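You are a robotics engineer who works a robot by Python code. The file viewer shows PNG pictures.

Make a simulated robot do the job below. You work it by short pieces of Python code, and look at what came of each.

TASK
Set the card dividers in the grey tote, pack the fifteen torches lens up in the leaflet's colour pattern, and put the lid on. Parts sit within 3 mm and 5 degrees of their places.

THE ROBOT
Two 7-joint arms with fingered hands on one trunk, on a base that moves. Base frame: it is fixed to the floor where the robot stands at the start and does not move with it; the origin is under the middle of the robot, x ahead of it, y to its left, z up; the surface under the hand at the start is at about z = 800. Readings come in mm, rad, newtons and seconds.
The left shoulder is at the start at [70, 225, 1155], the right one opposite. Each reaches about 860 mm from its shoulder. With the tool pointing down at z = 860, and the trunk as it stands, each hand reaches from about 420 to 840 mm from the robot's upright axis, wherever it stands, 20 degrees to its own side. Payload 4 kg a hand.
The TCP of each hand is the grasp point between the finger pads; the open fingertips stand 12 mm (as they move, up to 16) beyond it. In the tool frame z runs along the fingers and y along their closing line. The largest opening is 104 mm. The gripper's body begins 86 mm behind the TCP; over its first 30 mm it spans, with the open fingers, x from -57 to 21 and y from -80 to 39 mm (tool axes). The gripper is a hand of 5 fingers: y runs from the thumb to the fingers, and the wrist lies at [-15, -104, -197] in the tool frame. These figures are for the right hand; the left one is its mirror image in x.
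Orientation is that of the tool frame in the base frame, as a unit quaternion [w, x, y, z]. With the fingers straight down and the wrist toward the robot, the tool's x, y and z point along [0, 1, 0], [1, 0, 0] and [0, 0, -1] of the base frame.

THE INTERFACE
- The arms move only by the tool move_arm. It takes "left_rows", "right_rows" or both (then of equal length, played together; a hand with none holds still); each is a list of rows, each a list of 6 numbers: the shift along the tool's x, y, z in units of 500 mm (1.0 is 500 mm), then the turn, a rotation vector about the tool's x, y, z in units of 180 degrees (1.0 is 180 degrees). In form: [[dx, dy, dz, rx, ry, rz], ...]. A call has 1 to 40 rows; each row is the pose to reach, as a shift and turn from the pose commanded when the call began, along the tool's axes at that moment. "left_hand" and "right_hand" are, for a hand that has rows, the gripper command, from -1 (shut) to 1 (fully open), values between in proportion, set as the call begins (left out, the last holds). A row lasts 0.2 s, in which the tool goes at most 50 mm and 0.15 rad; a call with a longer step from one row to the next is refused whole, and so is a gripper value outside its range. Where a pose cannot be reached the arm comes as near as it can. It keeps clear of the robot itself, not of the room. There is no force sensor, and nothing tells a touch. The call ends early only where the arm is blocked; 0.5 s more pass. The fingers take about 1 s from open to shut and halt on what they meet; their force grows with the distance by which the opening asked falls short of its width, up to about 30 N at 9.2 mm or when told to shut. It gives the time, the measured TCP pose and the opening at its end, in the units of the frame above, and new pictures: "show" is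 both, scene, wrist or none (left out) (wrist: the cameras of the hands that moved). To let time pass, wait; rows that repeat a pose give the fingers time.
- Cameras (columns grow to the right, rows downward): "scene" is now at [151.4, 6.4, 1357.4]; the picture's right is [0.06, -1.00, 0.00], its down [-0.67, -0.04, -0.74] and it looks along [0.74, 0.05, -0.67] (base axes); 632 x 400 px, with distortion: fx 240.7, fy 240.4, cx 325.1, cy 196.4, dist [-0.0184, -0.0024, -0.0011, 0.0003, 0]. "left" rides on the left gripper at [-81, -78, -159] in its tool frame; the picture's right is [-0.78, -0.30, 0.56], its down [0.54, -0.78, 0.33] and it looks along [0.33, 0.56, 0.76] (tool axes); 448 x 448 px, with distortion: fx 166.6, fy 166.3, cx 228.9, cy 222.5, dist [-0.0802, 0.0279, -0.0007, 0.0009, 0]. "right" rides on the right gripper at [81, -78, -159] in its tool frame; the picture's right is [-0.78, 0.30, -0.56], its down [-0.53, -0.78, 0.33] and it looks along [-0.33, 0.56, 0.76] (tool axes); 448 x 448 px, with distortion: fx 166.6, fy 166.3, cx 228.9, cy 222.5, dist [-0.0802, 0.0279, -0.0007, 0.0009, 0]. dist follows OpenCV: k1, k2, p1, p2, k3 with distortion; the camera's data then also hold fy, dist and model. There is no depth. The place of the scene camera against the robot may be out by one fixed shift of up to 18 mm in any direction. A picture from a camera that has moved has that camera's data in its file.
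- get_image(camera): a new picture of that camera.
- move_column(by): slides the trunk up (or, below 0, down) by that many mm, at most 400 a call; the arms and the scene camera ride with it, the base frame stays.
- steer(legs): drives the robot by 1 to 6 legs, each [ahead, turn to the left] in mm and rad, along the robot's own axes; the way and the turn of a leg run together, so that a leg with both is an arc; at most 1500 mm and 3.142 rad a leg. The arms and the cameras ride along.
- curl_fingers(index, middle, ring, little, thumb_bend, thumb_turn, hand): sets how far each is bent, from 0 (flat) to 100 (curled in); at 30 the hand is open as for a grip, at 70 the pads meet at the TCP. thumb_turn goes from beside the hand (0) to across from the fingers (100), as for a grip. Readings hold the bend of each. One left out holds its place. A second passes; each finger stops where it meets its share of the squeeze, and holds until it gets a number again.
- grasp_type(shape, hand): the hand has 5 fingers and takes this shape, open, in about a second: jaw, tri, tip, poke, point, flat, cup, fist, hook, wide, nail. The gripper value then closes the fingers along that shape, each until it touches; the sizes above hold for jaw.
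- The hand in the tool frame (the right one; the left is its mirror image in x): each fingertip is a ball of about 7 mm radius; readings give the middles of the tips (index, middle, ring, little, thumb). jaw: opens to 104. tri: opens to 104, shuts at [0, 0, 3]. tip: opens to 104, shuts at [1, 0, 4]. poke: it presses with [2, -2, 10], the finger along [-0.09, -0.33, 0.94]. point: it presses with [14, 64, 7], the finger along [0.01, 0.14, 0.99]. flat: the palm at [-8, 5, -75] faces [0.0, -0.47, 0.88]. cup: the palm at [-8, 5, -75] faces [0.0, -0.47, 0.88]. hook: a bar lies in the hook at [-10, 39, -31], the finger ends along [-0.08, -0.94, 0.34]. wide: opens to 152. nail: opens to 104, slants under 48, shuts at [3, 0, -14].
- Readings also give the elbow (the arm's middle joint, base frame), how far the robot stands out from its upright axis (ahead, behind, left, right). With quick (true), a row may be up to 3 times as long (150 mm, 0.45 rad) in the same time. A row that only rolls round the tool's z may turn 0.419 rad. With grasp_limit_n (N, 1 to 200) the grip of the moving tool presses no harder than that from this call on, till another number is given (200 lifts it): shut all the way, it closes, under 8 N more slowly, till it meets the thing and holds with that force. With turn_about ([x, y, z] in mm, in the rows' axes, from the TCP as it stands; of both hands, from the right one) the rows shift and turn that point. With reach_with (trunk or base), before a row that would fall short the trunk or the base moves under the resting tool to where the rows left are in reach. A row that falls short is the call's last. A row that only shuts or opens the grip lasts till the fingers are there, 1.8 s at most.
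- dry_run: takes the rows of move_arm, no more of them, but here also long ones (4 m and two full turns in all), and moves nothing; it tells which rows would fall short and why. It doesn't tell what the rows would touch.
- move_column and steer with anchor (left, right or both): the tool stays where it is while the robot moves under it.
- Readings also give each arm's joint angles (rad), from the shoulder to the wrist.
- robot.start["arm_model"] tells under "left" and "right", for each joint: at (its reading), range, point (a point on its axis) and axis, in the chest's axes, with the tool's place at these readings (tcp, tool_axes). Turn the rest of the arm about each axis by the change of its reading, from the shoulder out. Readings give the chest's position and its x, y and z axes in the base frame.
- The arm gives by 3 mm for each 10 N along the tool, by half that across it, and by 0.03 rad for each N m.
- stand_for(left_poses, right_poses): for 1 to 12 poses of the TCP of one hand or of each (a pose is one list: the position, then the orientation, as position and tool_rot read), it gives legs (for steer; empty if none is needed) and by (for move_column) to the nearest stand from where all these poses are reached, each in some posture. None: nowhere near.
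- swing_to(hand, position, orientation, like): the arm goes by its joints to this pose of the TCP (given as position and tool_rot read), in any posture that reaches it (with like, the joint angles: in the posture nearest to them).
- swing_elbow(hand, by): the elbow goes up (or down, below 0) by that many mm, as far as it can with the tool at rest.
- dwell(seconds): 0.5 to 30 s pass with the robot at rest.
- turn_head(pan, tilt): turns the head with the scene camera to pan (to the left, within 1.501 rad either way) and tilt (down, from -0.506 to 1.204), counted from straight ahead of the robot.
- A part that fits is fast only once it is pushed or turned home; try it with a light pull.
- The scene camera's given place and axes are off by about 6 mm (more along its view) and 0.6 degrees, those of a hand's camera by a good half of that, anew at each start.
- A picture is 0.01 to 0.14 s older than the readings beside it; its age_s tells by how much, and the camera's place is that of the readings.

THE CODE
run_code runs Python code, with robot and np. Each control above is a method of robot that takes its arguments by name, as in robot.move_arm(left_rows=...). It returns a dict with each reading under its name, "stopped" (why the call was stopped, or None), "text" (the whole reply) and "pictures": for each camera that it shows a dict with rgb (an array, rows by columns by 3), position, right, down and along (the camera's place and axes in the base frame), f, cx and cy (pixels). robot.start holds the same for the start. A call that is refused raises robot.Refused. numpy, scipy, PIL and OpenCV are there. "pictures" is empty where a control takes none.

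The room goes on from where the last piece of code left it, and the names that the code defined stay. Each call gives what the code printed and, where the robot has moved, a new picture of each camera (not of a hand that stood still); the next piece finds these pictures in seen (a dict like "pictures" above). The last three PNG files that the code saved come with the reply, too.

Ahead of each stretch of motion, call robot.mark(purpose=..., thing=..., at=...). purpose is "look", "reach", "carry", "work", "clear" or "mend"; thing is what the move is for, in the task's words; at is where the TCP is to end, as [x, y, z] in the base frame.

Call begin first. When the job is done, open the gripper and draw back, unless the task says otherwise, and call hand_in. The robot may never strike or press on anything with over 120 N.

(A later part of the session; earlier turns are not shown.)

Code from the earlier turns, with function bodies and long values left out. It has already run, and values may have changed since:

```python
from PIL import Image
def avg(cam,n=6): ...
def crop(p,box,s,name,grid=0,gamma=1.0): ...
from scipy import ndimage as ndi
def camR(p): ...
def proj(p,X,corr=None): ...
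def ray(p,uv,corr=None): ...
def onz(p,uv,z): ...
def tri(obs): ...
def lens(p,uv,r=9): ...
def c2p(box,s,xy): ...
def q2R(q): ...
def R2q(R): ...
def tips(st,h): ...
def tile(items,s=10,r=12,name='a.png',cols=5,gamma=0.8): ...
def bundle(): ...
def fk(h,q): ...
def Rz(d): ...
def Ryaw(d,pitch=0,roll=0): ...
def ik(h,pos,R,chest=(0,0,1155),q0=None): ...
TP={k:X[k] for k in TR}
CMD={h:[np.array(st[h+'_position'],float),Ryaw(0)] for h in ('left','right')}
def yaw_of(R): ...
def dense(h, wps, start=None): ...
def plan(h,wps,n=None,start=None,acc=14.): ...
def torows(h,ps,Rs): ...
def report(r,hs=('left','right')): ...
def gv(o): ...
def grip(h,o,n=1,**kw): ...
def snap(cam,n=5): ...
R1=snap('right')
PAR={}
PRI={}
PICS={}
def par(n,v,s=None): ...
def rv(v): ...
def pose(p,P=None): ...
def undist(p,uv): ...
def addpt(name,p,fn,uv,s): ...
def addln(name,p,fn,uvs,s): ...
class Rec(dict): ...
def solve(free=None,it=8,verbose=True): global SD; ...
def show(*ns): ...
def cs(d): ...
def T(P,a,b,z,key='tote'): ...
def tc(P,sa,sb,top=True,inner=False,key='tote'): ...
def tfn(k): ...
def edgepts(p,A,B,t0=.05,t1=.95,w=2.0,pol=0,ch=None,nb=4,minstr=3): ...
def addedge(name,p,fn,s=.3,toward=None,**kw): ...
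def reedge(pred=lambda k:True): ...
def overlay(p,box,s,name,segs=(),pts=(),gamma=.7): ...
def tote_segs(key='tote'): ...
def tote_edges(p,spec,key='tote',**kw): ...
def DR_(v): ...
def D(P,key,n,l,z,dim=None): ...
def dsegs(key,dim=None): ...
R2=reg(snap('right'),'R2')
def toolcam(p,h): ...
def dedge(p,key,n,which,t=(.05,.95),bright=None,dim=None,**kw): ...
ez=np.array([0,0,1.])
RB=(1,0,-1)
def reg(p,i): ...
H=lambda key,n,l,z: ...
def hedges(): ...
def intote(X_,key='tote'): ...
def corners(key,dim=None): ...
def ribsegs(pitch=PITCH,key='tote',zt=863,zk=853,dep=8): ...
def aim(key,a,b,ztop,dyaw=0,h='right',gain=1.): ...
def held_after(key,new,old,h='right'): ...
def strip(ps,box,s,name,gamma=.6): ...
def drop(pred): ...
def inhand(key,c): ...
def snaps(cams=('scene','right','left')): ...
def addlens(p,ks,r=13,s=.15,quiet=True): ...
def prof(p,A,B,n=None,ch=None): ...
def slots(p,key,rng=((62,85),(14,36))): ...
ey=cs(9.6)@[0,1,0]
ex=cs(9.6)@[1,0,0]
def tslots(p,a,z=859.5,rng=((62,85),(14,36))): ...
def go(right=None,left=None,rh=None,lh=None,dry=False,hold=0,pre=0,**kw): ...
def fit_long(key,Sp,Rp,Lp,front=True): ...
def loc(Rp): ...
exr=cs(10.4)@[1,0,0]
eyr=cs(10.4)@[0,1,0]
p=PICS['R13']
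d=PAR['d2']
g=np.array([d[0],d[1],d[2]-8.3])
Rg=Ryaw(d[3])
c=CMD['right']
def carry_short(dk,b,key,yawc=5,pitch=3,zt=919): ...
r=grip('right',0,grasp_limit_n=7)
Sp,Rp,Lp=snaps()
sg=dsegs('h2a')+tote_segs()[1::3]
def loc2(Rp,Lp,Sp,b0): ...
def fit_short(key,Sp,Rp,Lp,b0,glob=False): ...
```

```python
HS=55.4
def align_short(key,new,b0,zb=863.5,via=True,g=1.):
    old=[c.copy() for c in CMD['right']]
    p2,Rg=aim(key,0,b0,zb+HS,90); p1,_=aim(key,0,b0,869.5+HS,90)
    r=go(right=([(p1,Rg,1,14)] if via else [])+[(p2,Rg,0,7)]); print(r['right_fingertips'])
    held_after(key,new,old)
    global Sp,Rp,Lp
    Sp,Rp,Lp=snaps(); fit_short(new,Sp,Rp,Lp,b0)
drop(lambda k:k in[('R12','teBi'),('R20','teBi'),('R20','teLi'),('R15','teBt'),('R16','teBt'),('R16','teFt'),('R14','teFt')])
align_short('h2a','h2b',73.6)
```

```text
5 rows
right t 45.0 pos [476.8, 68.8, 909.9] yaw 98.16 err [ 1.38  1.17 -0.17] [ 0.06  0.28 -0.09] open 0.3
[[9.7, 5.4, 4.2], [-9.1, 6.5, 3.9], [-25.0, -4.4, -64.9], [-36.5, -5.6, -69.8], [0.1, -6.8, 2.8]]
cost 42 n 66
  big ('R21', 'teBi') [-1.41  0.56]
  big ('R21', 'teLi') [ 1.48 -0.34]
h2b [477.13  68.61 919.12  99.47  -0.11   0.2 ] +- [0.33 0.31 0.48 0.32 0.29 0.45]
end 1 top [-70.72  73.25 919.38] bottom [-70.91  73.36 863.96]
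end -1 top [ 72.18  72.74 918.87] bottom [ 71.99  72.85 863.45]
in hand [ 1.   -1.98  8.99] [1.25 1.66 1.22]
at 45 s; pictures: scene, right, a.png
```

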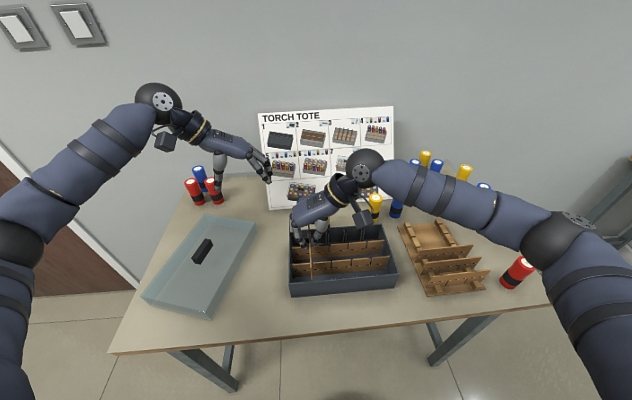

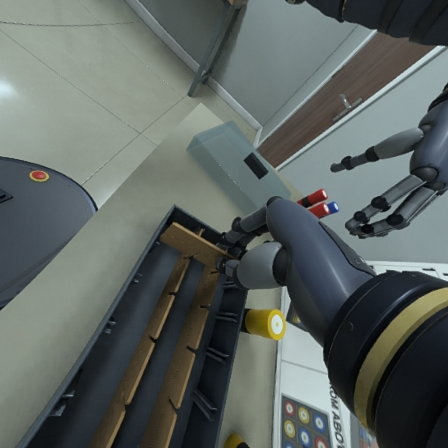

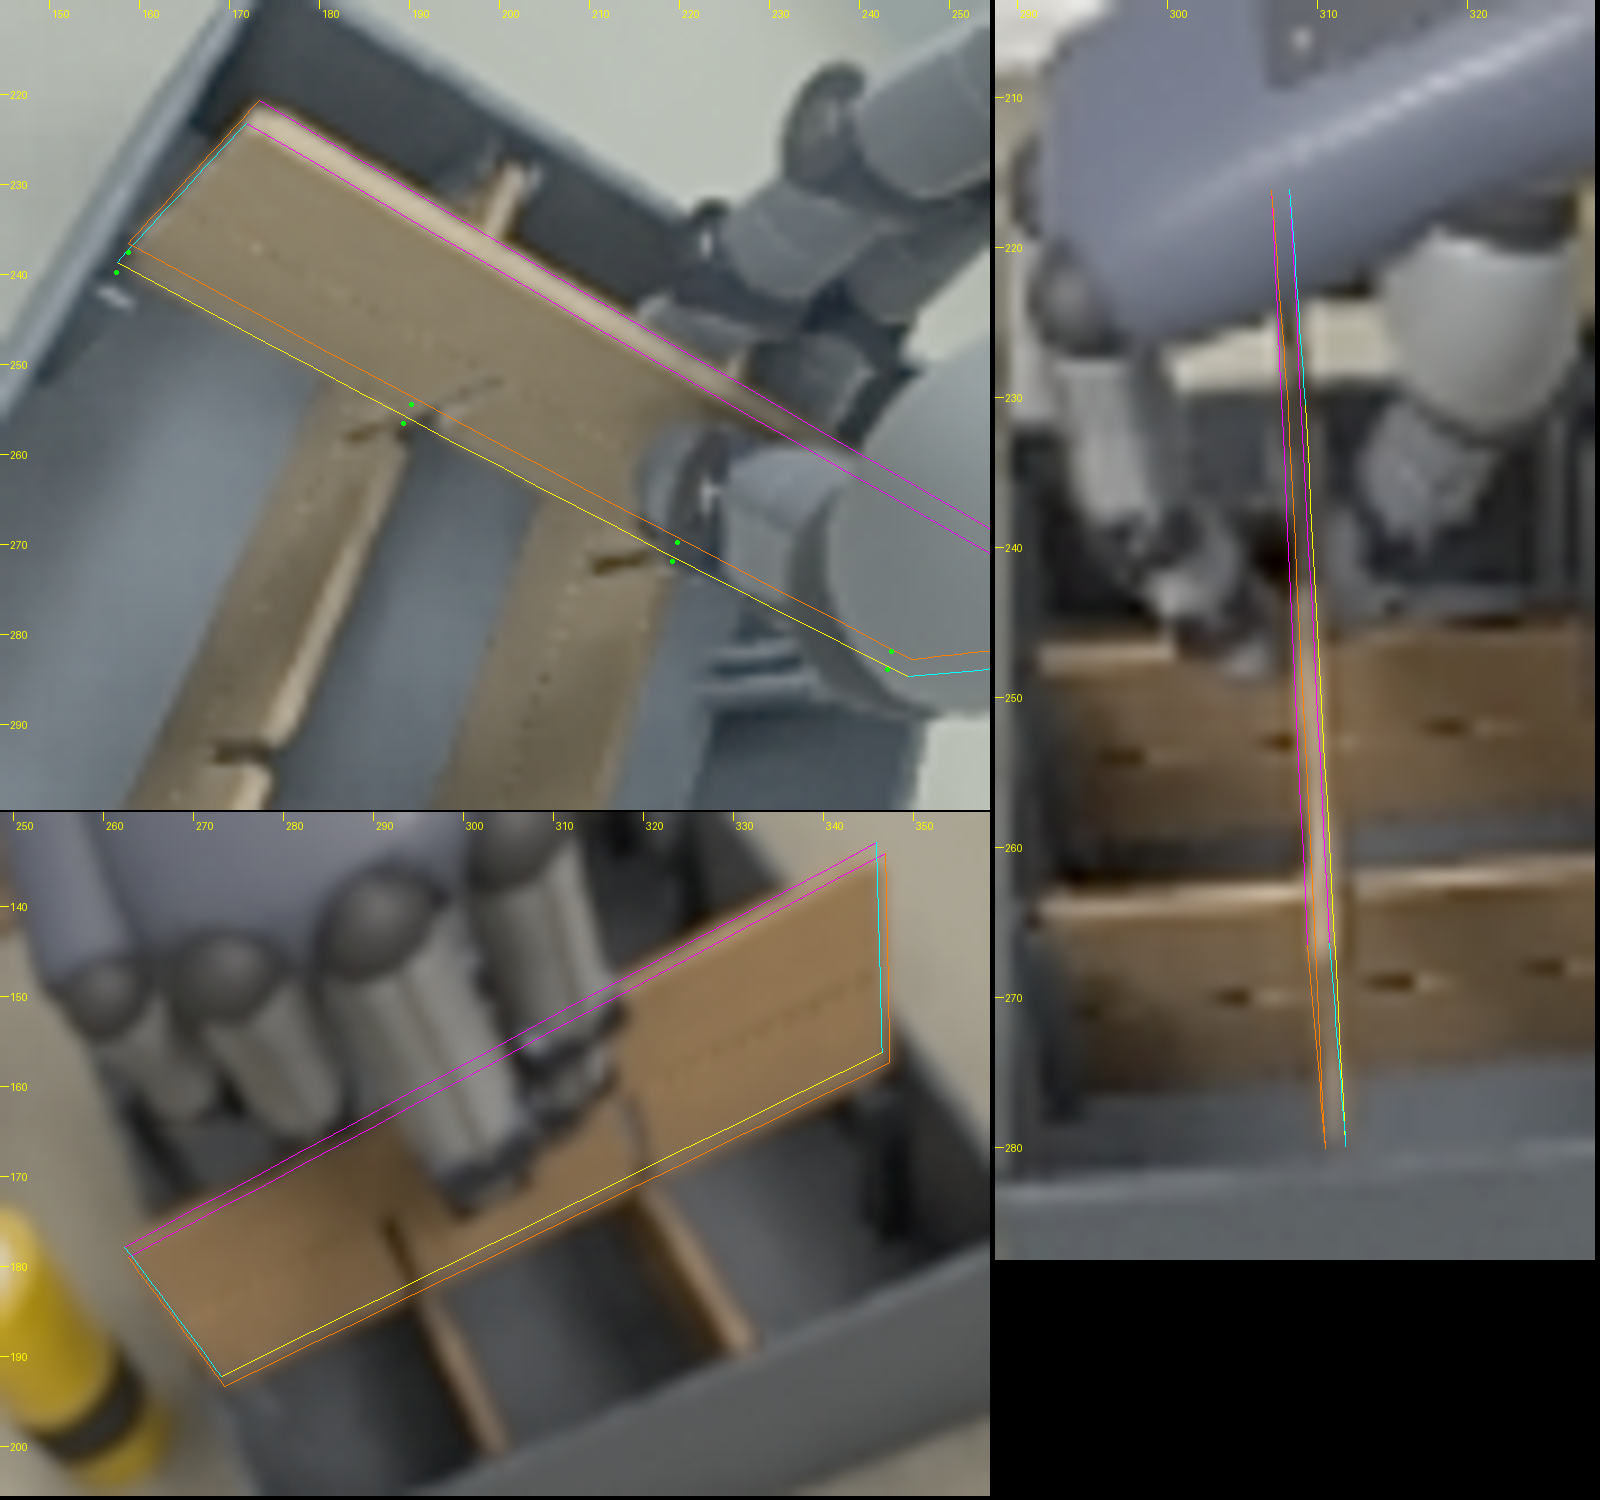

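```python
def feed(key,new,b0,zb=837,fit=True):
    old=[c.copy() for c in CMD['right']]; c=intote(D(PAR,key,0,0,-1)); sh=-c[0]*ex+(b0-c[1])*ey*.7
    r=go(right=[(old[0]+sh+[0,0,-2.5],old[1],1,6),(old[0]+sh+[0,0,zb-c[2]],old[1],0,9)]); print(r['right_fingertips'])
    held_after(key,new,old)
    global Sp,Rp,Lp
    Sp,Rp,Lp=snaps()
def check_short(key,b0,prev):
    # the held card's outline in the hand camera, against the picture before
    strip([prev,Rp],(145,205,255,300),8,'a.png')
    u=proj(Lp,D(PAR,key,0,0,-.3)).round().astype(int);overlay(Lp,(u[0]-55,u[1]-38,u[0]+55,u[1]+38),9,'b.png',dsegs(key))
prev=Rp; feed('h2b','h2c',73.5); check_short('h2c',73.5,prev)
```

```text
4 rows
right t 46.2 pos [474.5, 67.6, 883.8] yaw 98.16 err [-0.34 -0.22  0.43] [ 0.06  0.39 -0.08] open 0.3
[[9.7, 5.4, 4.2], [-9.1, 6.5, 3.9], [-25.0, -4.4, -64.9], [-36.5, -5.6, -69.8], [0.1, -6.8, 2.8]]
at 46 s; pictures: scene, right, a.png, b.png
```

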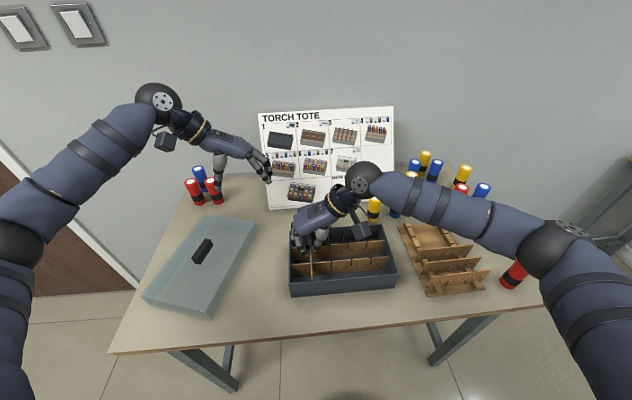

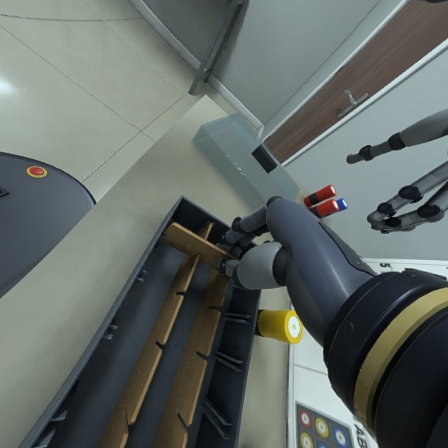

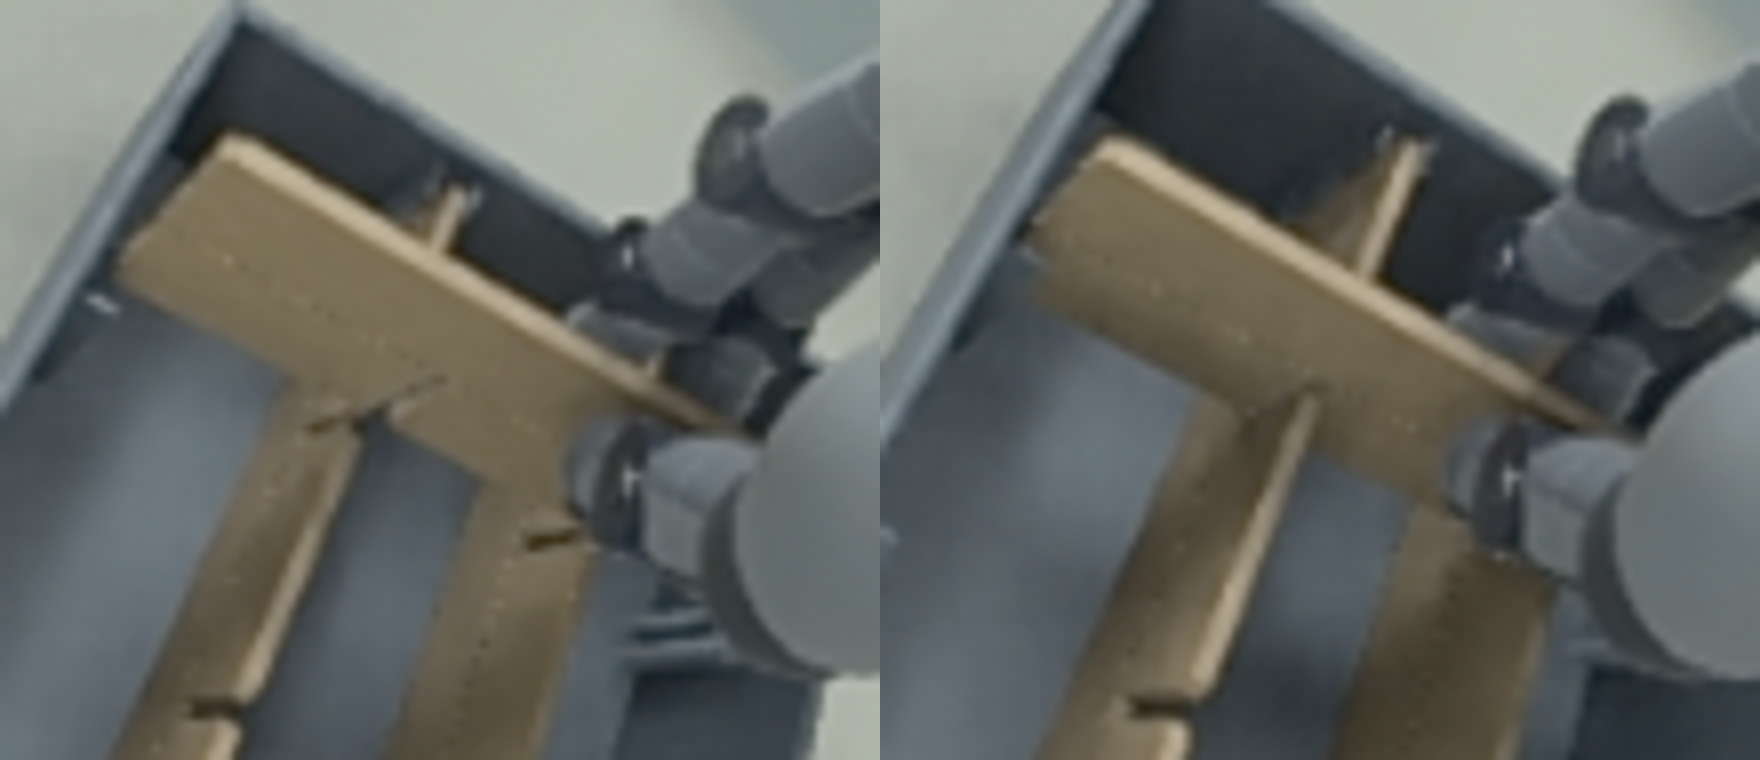

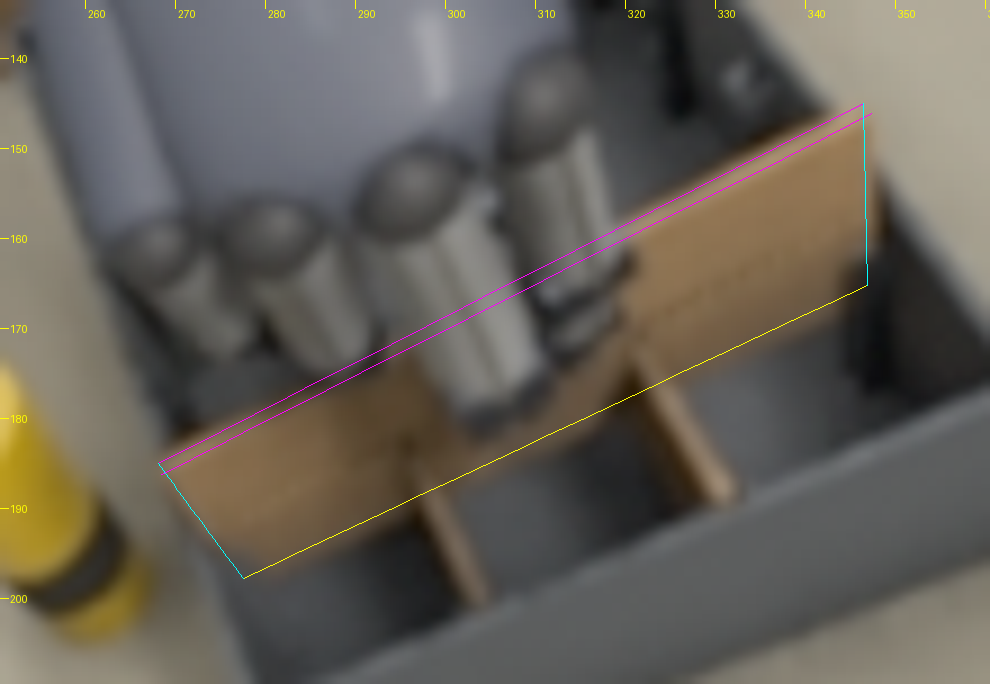

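```python
def seat(key,new,zb=804.3):
    old=[c.copy() for c in CMD['right']]; c=intote(D(PAR,key,0,0,-1))
    r=go(right=[(old[0]+[0,0,zb-c[2]],old[1],0,9)]); print(r['right_fingertips'])
    held_after(key,new,old)
    global Sp,Rp,Lp
    Sp,Rp,Lp=snaps()
prev=Rp; seat('h2c','h2d'); check_short('h2d',73.5,prev)
```

```text
4 rows
right t 47.5 pos [475.0, 70.4, 851.0] yaw 98.27 err [0.16 2.58 0.33] [0.18 0.28 0.03] open 0.3
[[9.7, 5.4, 4.2], [-9.1, 6.5, 3.9], [-25.0, -4.4, -64.9], [-36.5, -5.6, -69.8], [0.1, -6.8, 2.8]]
at 47 s; pictures: scene, right, a.png, b.png
```

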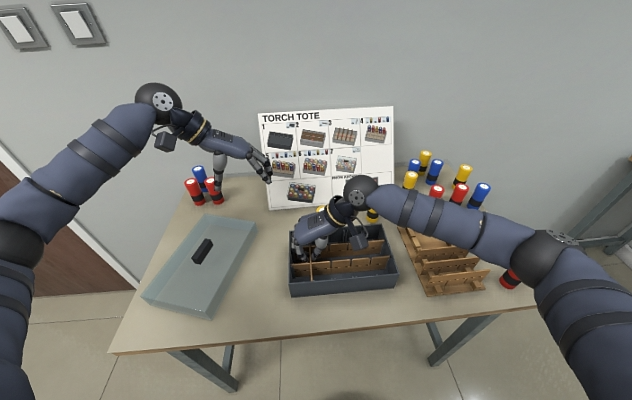

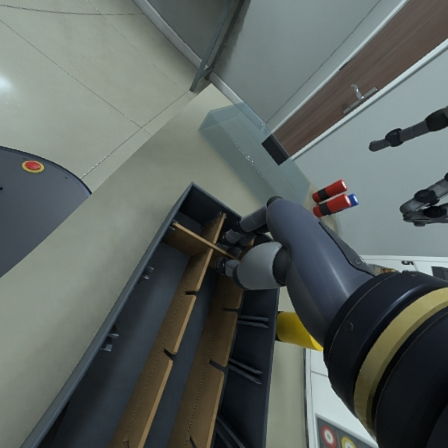

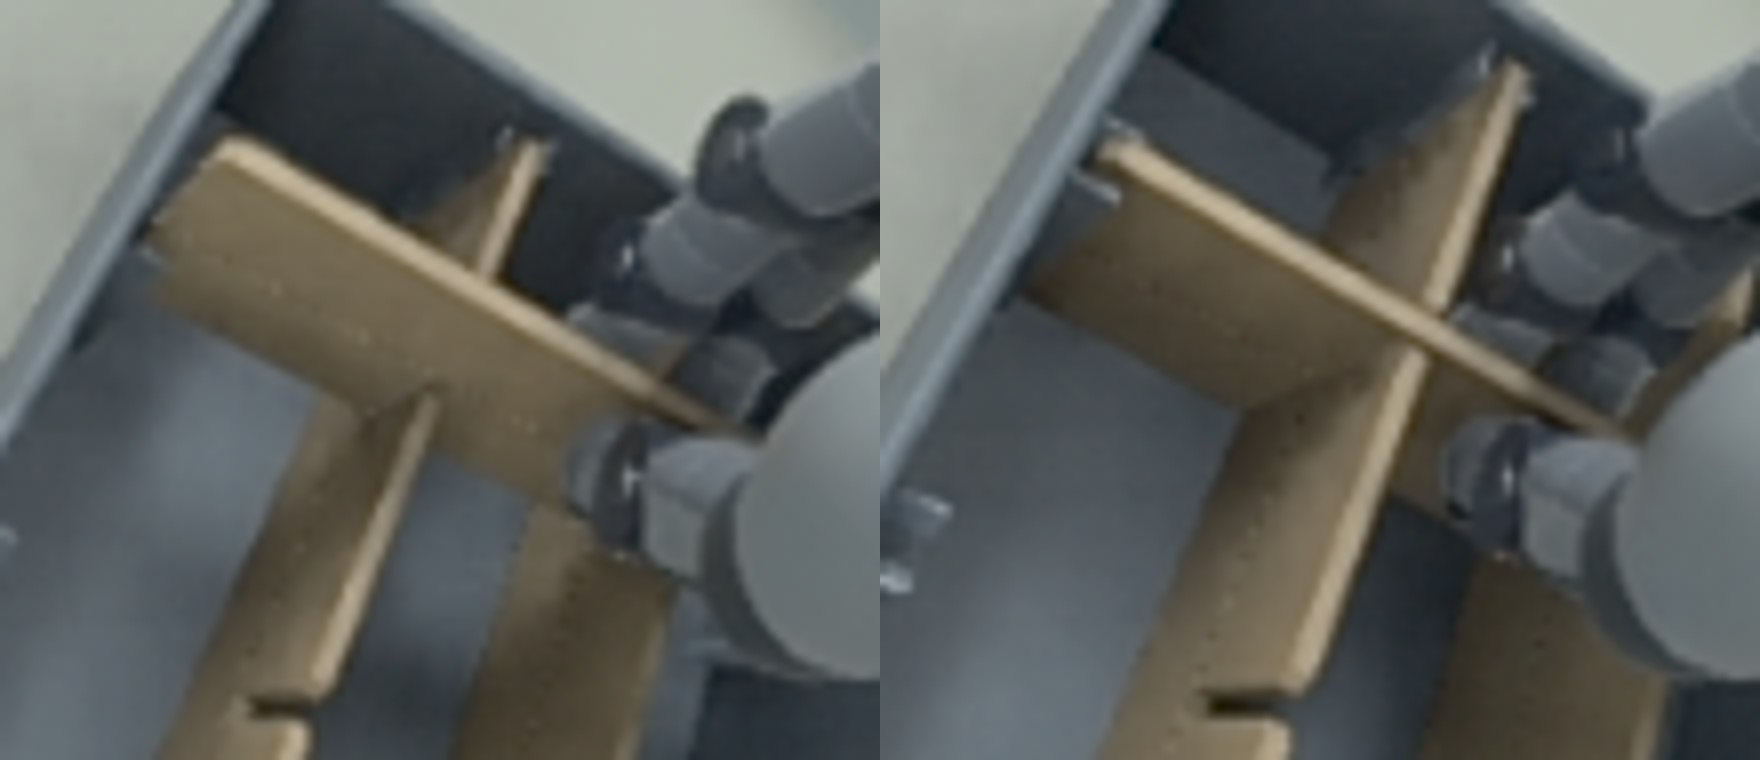

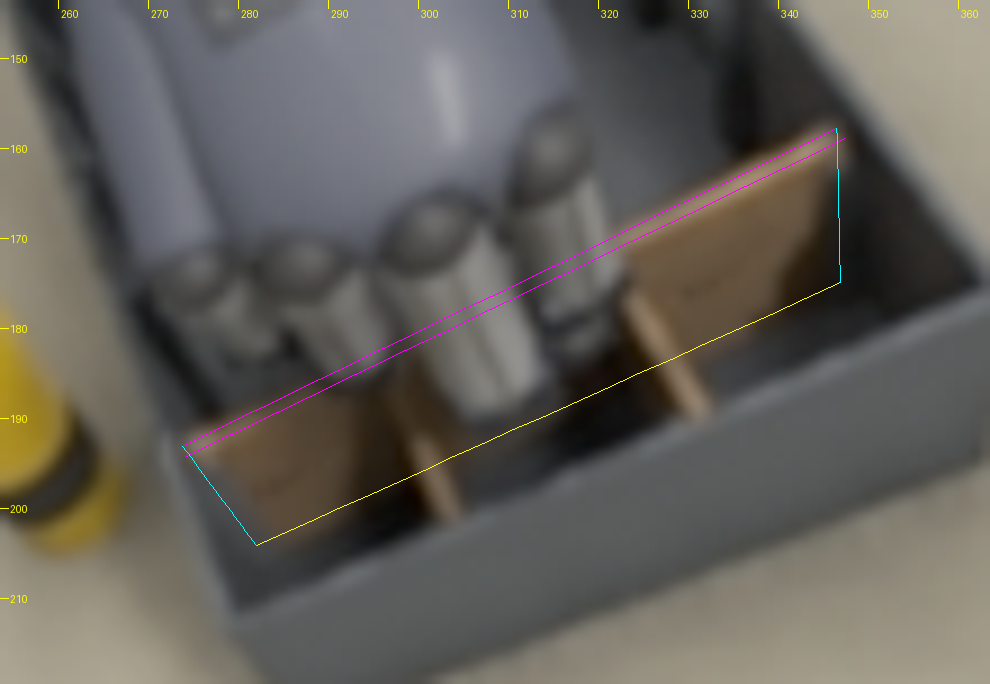

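```python
def fetch(dk,name):
    global Sp,Rp,Lp
    d=PAR[dk]; g=np.array([d[0],d[1],d[2]-8.3]); Rg=Ryaw(d[3]); c=CMD['right']
    wp=[(c[0]+[0,0,62],c[1],22,25),(g+[0,0,55],Rg,22,45),(g,Rg,0,15)]
    assert 'every row is in reach' in go(right=wp,dry=True)['text']
    robot.mark(purpose='reach',thing=name,at=g.round().tolist())
    r=go(right=wp,rh=gv(18),pre=1)
    Sp,Rp,Lp=snaps()
    addlens(Rp,['Y2','B1','Y3','B2','Y4','B3','R1'],14,.2);solve(free=['p_'+Rp['id']],verbose=False)
    i=int(dk[1]); overlay(Rp,(100,190,300,370),7,'a.png',sum([dsegs('d%d'%j) for j in range(i,6)],[]),[CMD['right'][0]+CMD['right'][1]@t for t in np.array(r['right_fingertips'])[[0,1,4]]])
    overlay(Sp,(275,205,410,305),10,'b.png')
# refine the two near dividers from the close picture taken at the first short one
p=PICS['R19']
for k in ('d3','d4'):
    for l in (1,-1): addedge(k+'tip%d'%l,p,lambda P,k=k,l=l:(D(P,k,3,l,0),D(P,k,-3,l,0)),s=.5,toward=-l*eyr,t0=.4,t1=.6,nb=1,w=2,ch=RB)
    dedge(p,k,1,'t',(.1,.6),-exr,w=1.8);dedge(p,k,-1,'t',(.2,.7),exr,w=1.8)
addpt('d5L',p,lambda P:D(P,'d5',0,1,0),c2p((60,170),6,(205,1098)),.5);addpt('d5R',p,lambda P:D(P,'d5',0,-1,0),c2p((60,170),6,(1167,1333)),.5)
addpt('d5b',p,lambda P:D(P,'d5',1,1,-1),c2p((60,170),6,(247,978)),.5)
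solve(); show('d3','d4','d5')
fetch('d3','second short card divider')
```

```text
cost 460 n 1580
  big ('R21', 'teBi') [-1.44  0.53]
  big ('R21', 'teLi') [ 1.5  -0.32]
d3 [ 520.53 -271.2   861.42   10.61    0.33    0.02] +- [0.47 0.5  0.78 0.13 0.48 0.09]
d4 [ 484.92 -277.82  861.42   10.55    0.47   -0.03] +- [0.49 0.55 0.79 0.16 0.41 0.1 ]
d5 [ 449.57 -285.05  861.43   10.7     0.57   -0.01] +- [0.54 0.59 0.81 0.18 0.38 0.1 ]
19 rows every row is in reach
19 rows
right t 52.7 pos [520.9, -271.0, 853.0] yaw 10.55 err [ 0.37  0.2  -0.12] [ 0.23  0.1  -0.06] open 16.4
at 53 s; pictures: scene, right, a.png, b.png
```

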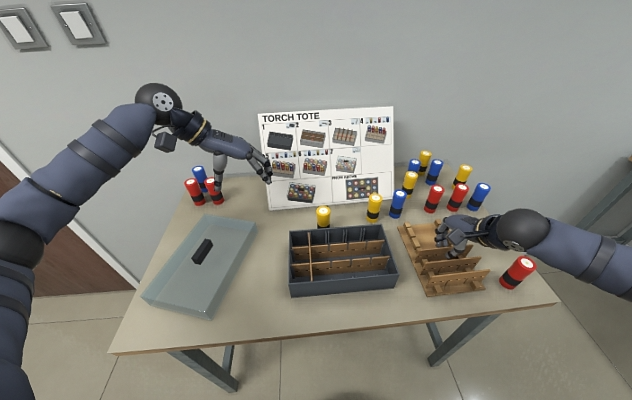

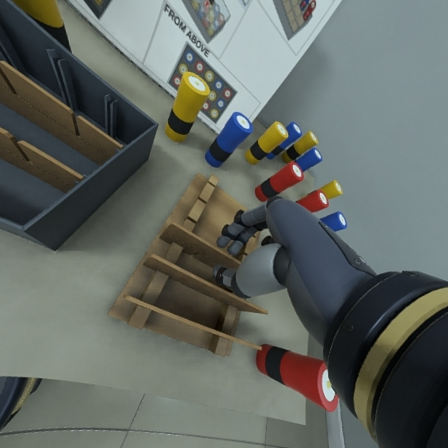

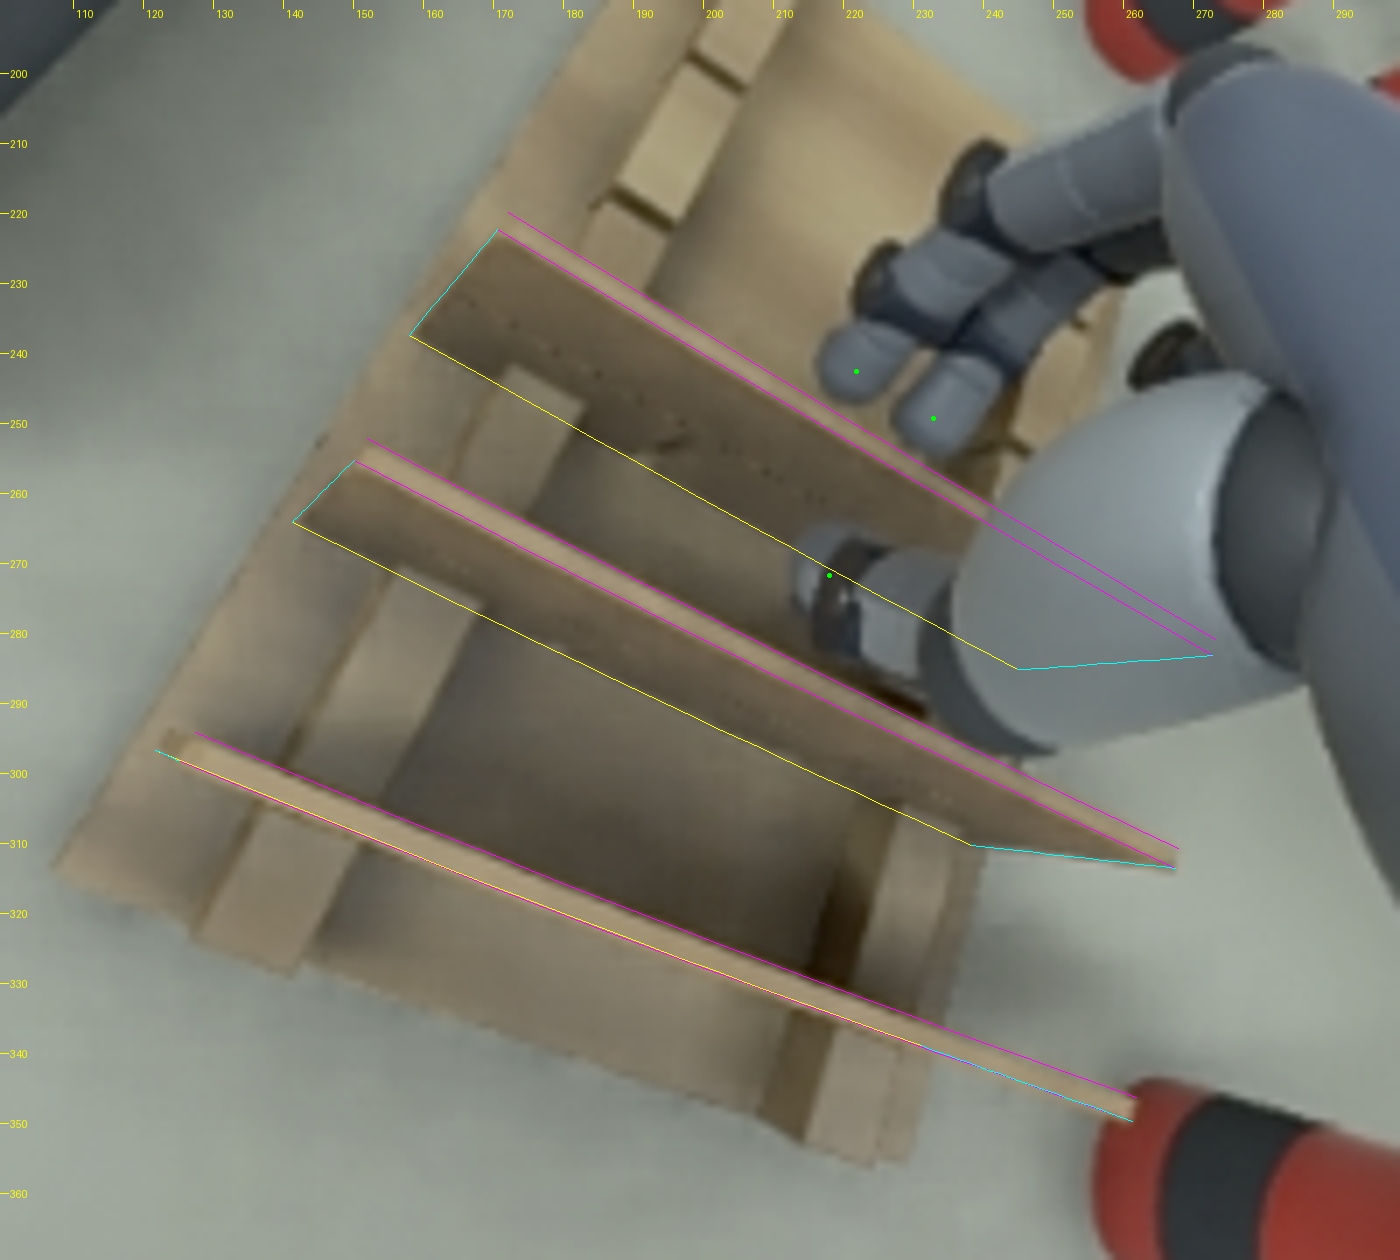

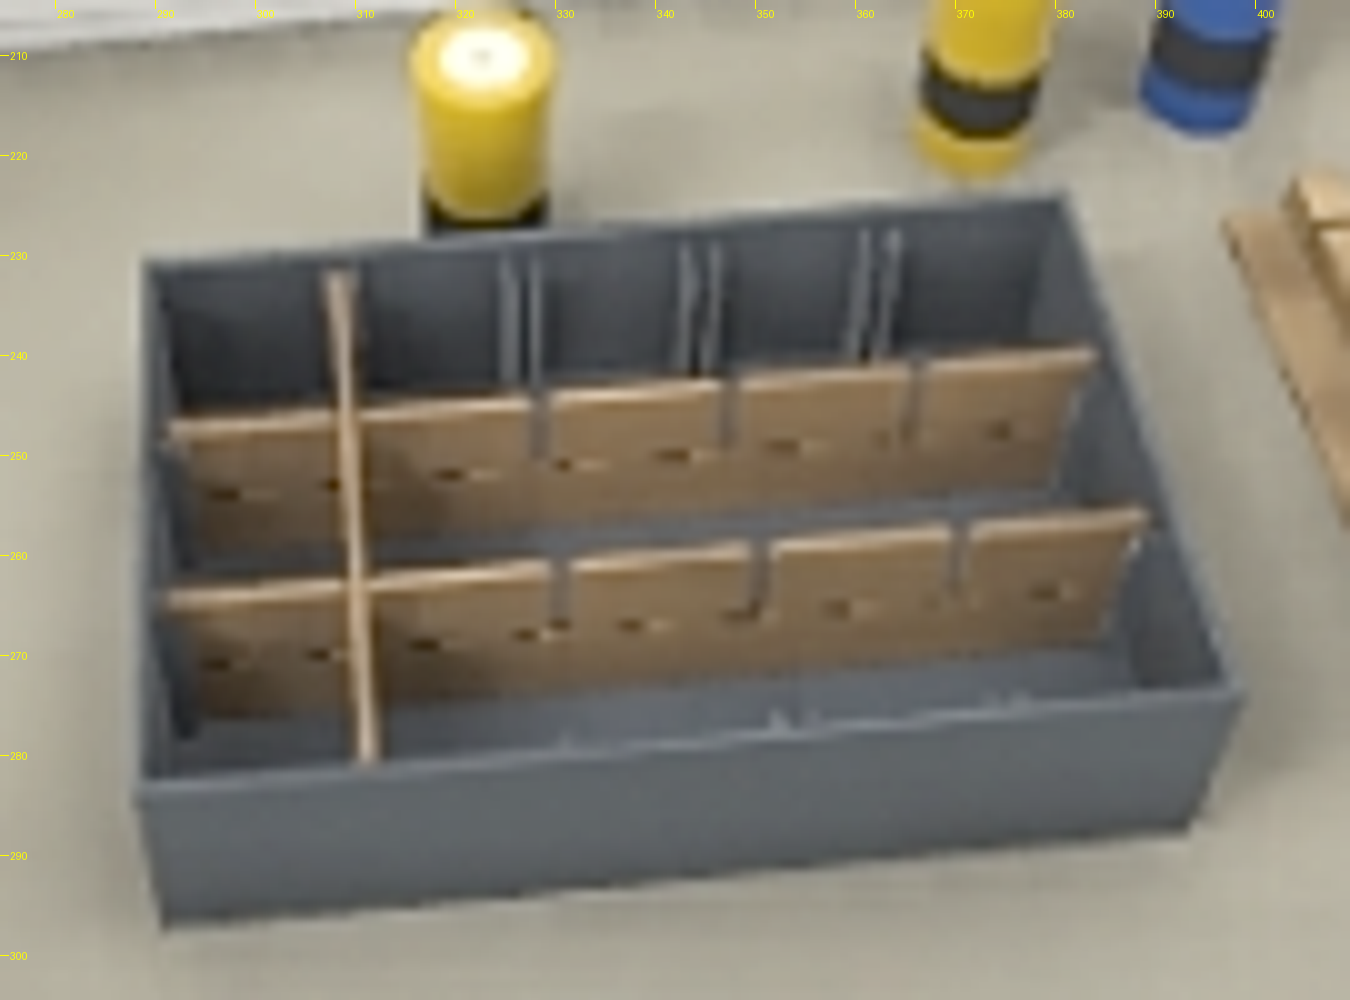

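```python
def loc2(Rp,Lp,Sp,b0):
    drop(lambda k:k[0] in (Rp['id'],Lp['id'],Sp['id']) and (k[1].startswith('te') or k[1] in TP))
    addlens(Lp,['Y1','R5','B5'],16);addlens(Sp,['Y4','B3','R4','R5','B5'],9);addlens(Rp,['Y1'] if b0>60 else (['Y2'] if b0<-10 else []),18)
    for it in range(2):
        w=dict(w=3.5) if it==0 else {}
        tote_edges(Rp,'Ft Fi',t0=.05,t1=min(.97,(125-b0+130)/250),**w); t=(125-b0+12)/250
        tote_edges(Rp,'Bt',t0=t,t1=min(.97,t+.16),nb=2,**w);tote_edges(Rp,'Lt',t0=.62,t1=.95,nb=3,**w)
        if b0<-10: tote_edges(Rp,'Rt',t0=.1,t1=.9,**w)
        tote_edges(Sp,'Fb');tote_edges(Sp,'Lt Rt',t0=.45,nb=2);tote_edges(Lp,'Lb');tote_edges(Lp,'Ft',t1=.2,nb=2)
        solve(verbose=False,it=3,free=['p_'+p['id'] for p in (Rp,Lp,Sp)])
def slotcheck(p,bs,z=860):
    for a in (-70,-24.5,24.5,70):
        out=[]
        for b in bs:
            t,g=prof(p,T(PAR,a,b-9,z),T(PAR,a,b+9,z)); g=ndi.gaussian_filter1d(g,2); x=b-9+18*t
            if abs(a)<30: d=np.gradient(g); out.append(np.round([x[np.argmin(d)],x[np.argmax(d)]],1).tolist())
            else: m=x<b; out.append(np.round([x[m][np.argmax(g[m])],x[~m][np.argmax(g[~m])]],1).tolist())
        print('a',a,out,[round(float(np.mean(o)),1) for o in out])
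drop(lambda k:k in[('R21','teBi'),('R21','teLi')])
r=grip('right',0,grasp_limit_n=7)
carry_short('d3',24.6,'h3a',yawc=0,pitch=2)
Sp,Rp,Lp=snaps(); fit_short('h3a',Sp,Rp,Lp,24.6); slotcheck(Rp,(24.5,-24.5,-73.5))
```

```text
right t 53.8 pos [520.7, -270.9, 853.2] yaw 10.55 err [0.17 0.3  0.08] [ 0.16  0.01 -0.06] open 0.0
[69.0, 70.0, 96.0, 97.0, 70.0, 100.0] [[8.5, 7.0, 4.3], [-8.9, 8.0, 3.3], [-25.8, -7.5, -56.5], [-37.3, -8.3, -62.9], [0.0, -7.0, 3.1]]
19 rows every row is in reach
19 rows
right t 58.1 pos [485.6, 21.6, 918.2] yaw 99.75 err [ 1.02  0.92 -0.8 ] [0.18 0.07 0.05] open 0.0
[[8.5, 7.0, 4.3], [-8.1, 7.0, 4.1], [-25.2, -5.2, -66.2], [-37.0, -6.3, -71.0], [-1.0, -5.7, 3.4]] [69.0, 70.0, 100.0, 100.0, 70.0, 100.0]
cost 16 n 61
h3a [485.37  22.32 927.16  99.86   1.27   0.29] +- [0.33 0.38 0.5  0.33 0.3  0.42]
end 1 top [-70.36  25.91 927.53] bottom [-70.64  24.68 871.96]
end -1 top [ 72.46  26.26 926.79] bottom [ 72.18  25.03 871.22]
in hand [ 1.77 -1.05  8.1 ] [0.15 3.27 0.3 ]
a -70 [[19.6, 27.4], [-28.8, -21.0], [-78.1, -70.0]] [23.5, -24.9, -74.0]
a -24.5 [[21.6, 25.3], [-26.6, -23.0], [-75.0, -72.0]] [23.5, -24.8, -73.5]
a 24.5 [[22.0, 32.7], [-26.8, -23.0], [-75.3, -71.5]] [27.4, -24.9, -73.4]
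a 70 [[19.1, 33.5], [-30.5, -22.0], [-78.0, -70.4]] [26.3, -26.2, -74.2]
at 58 s; pictures: scene, right, a.png
```

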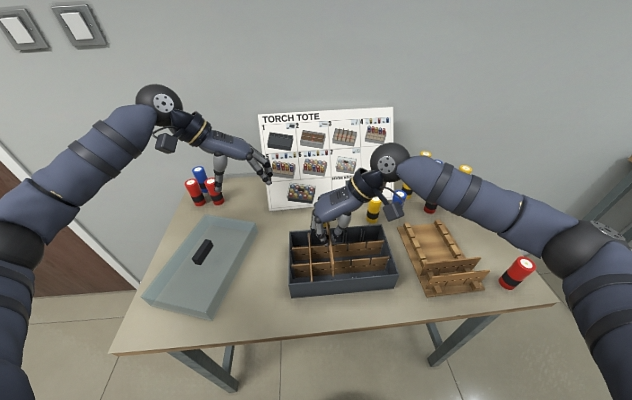

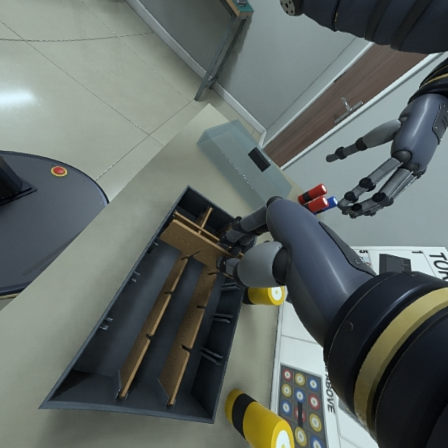

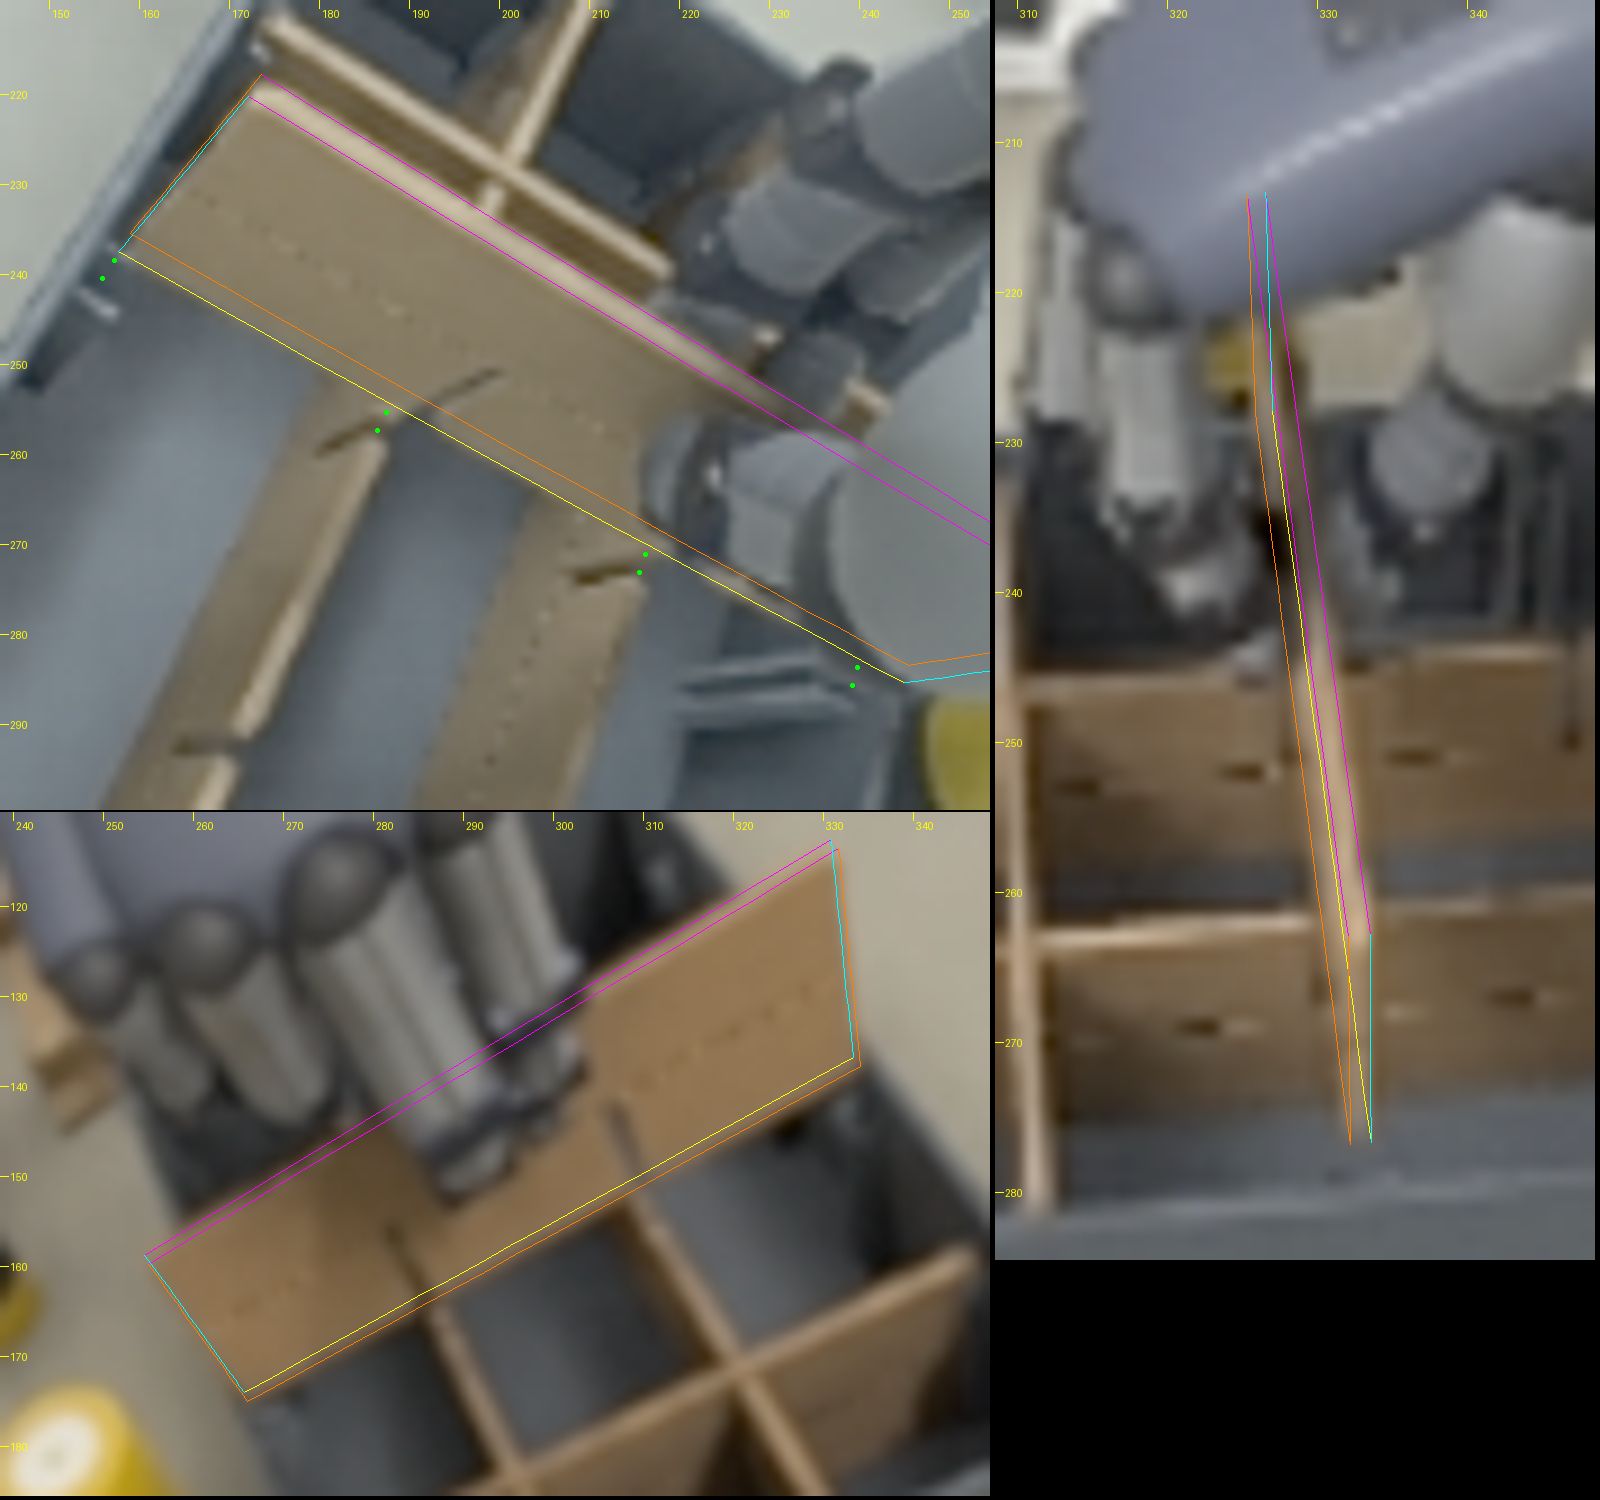

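```python
align_short('h3a','h3b',24.2,via=False)
```

```text
2 rows
right t 59.0 pos [484.5, 20.1, 911.2] yaw 99.87 err [0.63 1.27 0.5 ] [-0.22  0.34  0.31] open 0.0
[[8.5, 7.0, 4.3], [-8.1, 7.0, 4.1], [-25.2, -5.2, -66.2], [-37.0, -6.3, -71.0], [-1.0, -5.7, 3.4]]
cost 20 n 63
h3b [484.02  19.79 919.66  99.72   0.19   0.29] +- [0.33 0.38 0.5  0.33 0.3  0.43]
end 1 top [-72.12  23.81 920.02] bottom [-72.4   23.63 864.44]
end -1 top [ 70.7   23.84 919.29] bottom [ 70.42  23.66 863.71]
in hand [ 1.44 -0.35  8.88] [0.16 3.46 0.59]
at 59 s; pictures: scene, right, a.png
```

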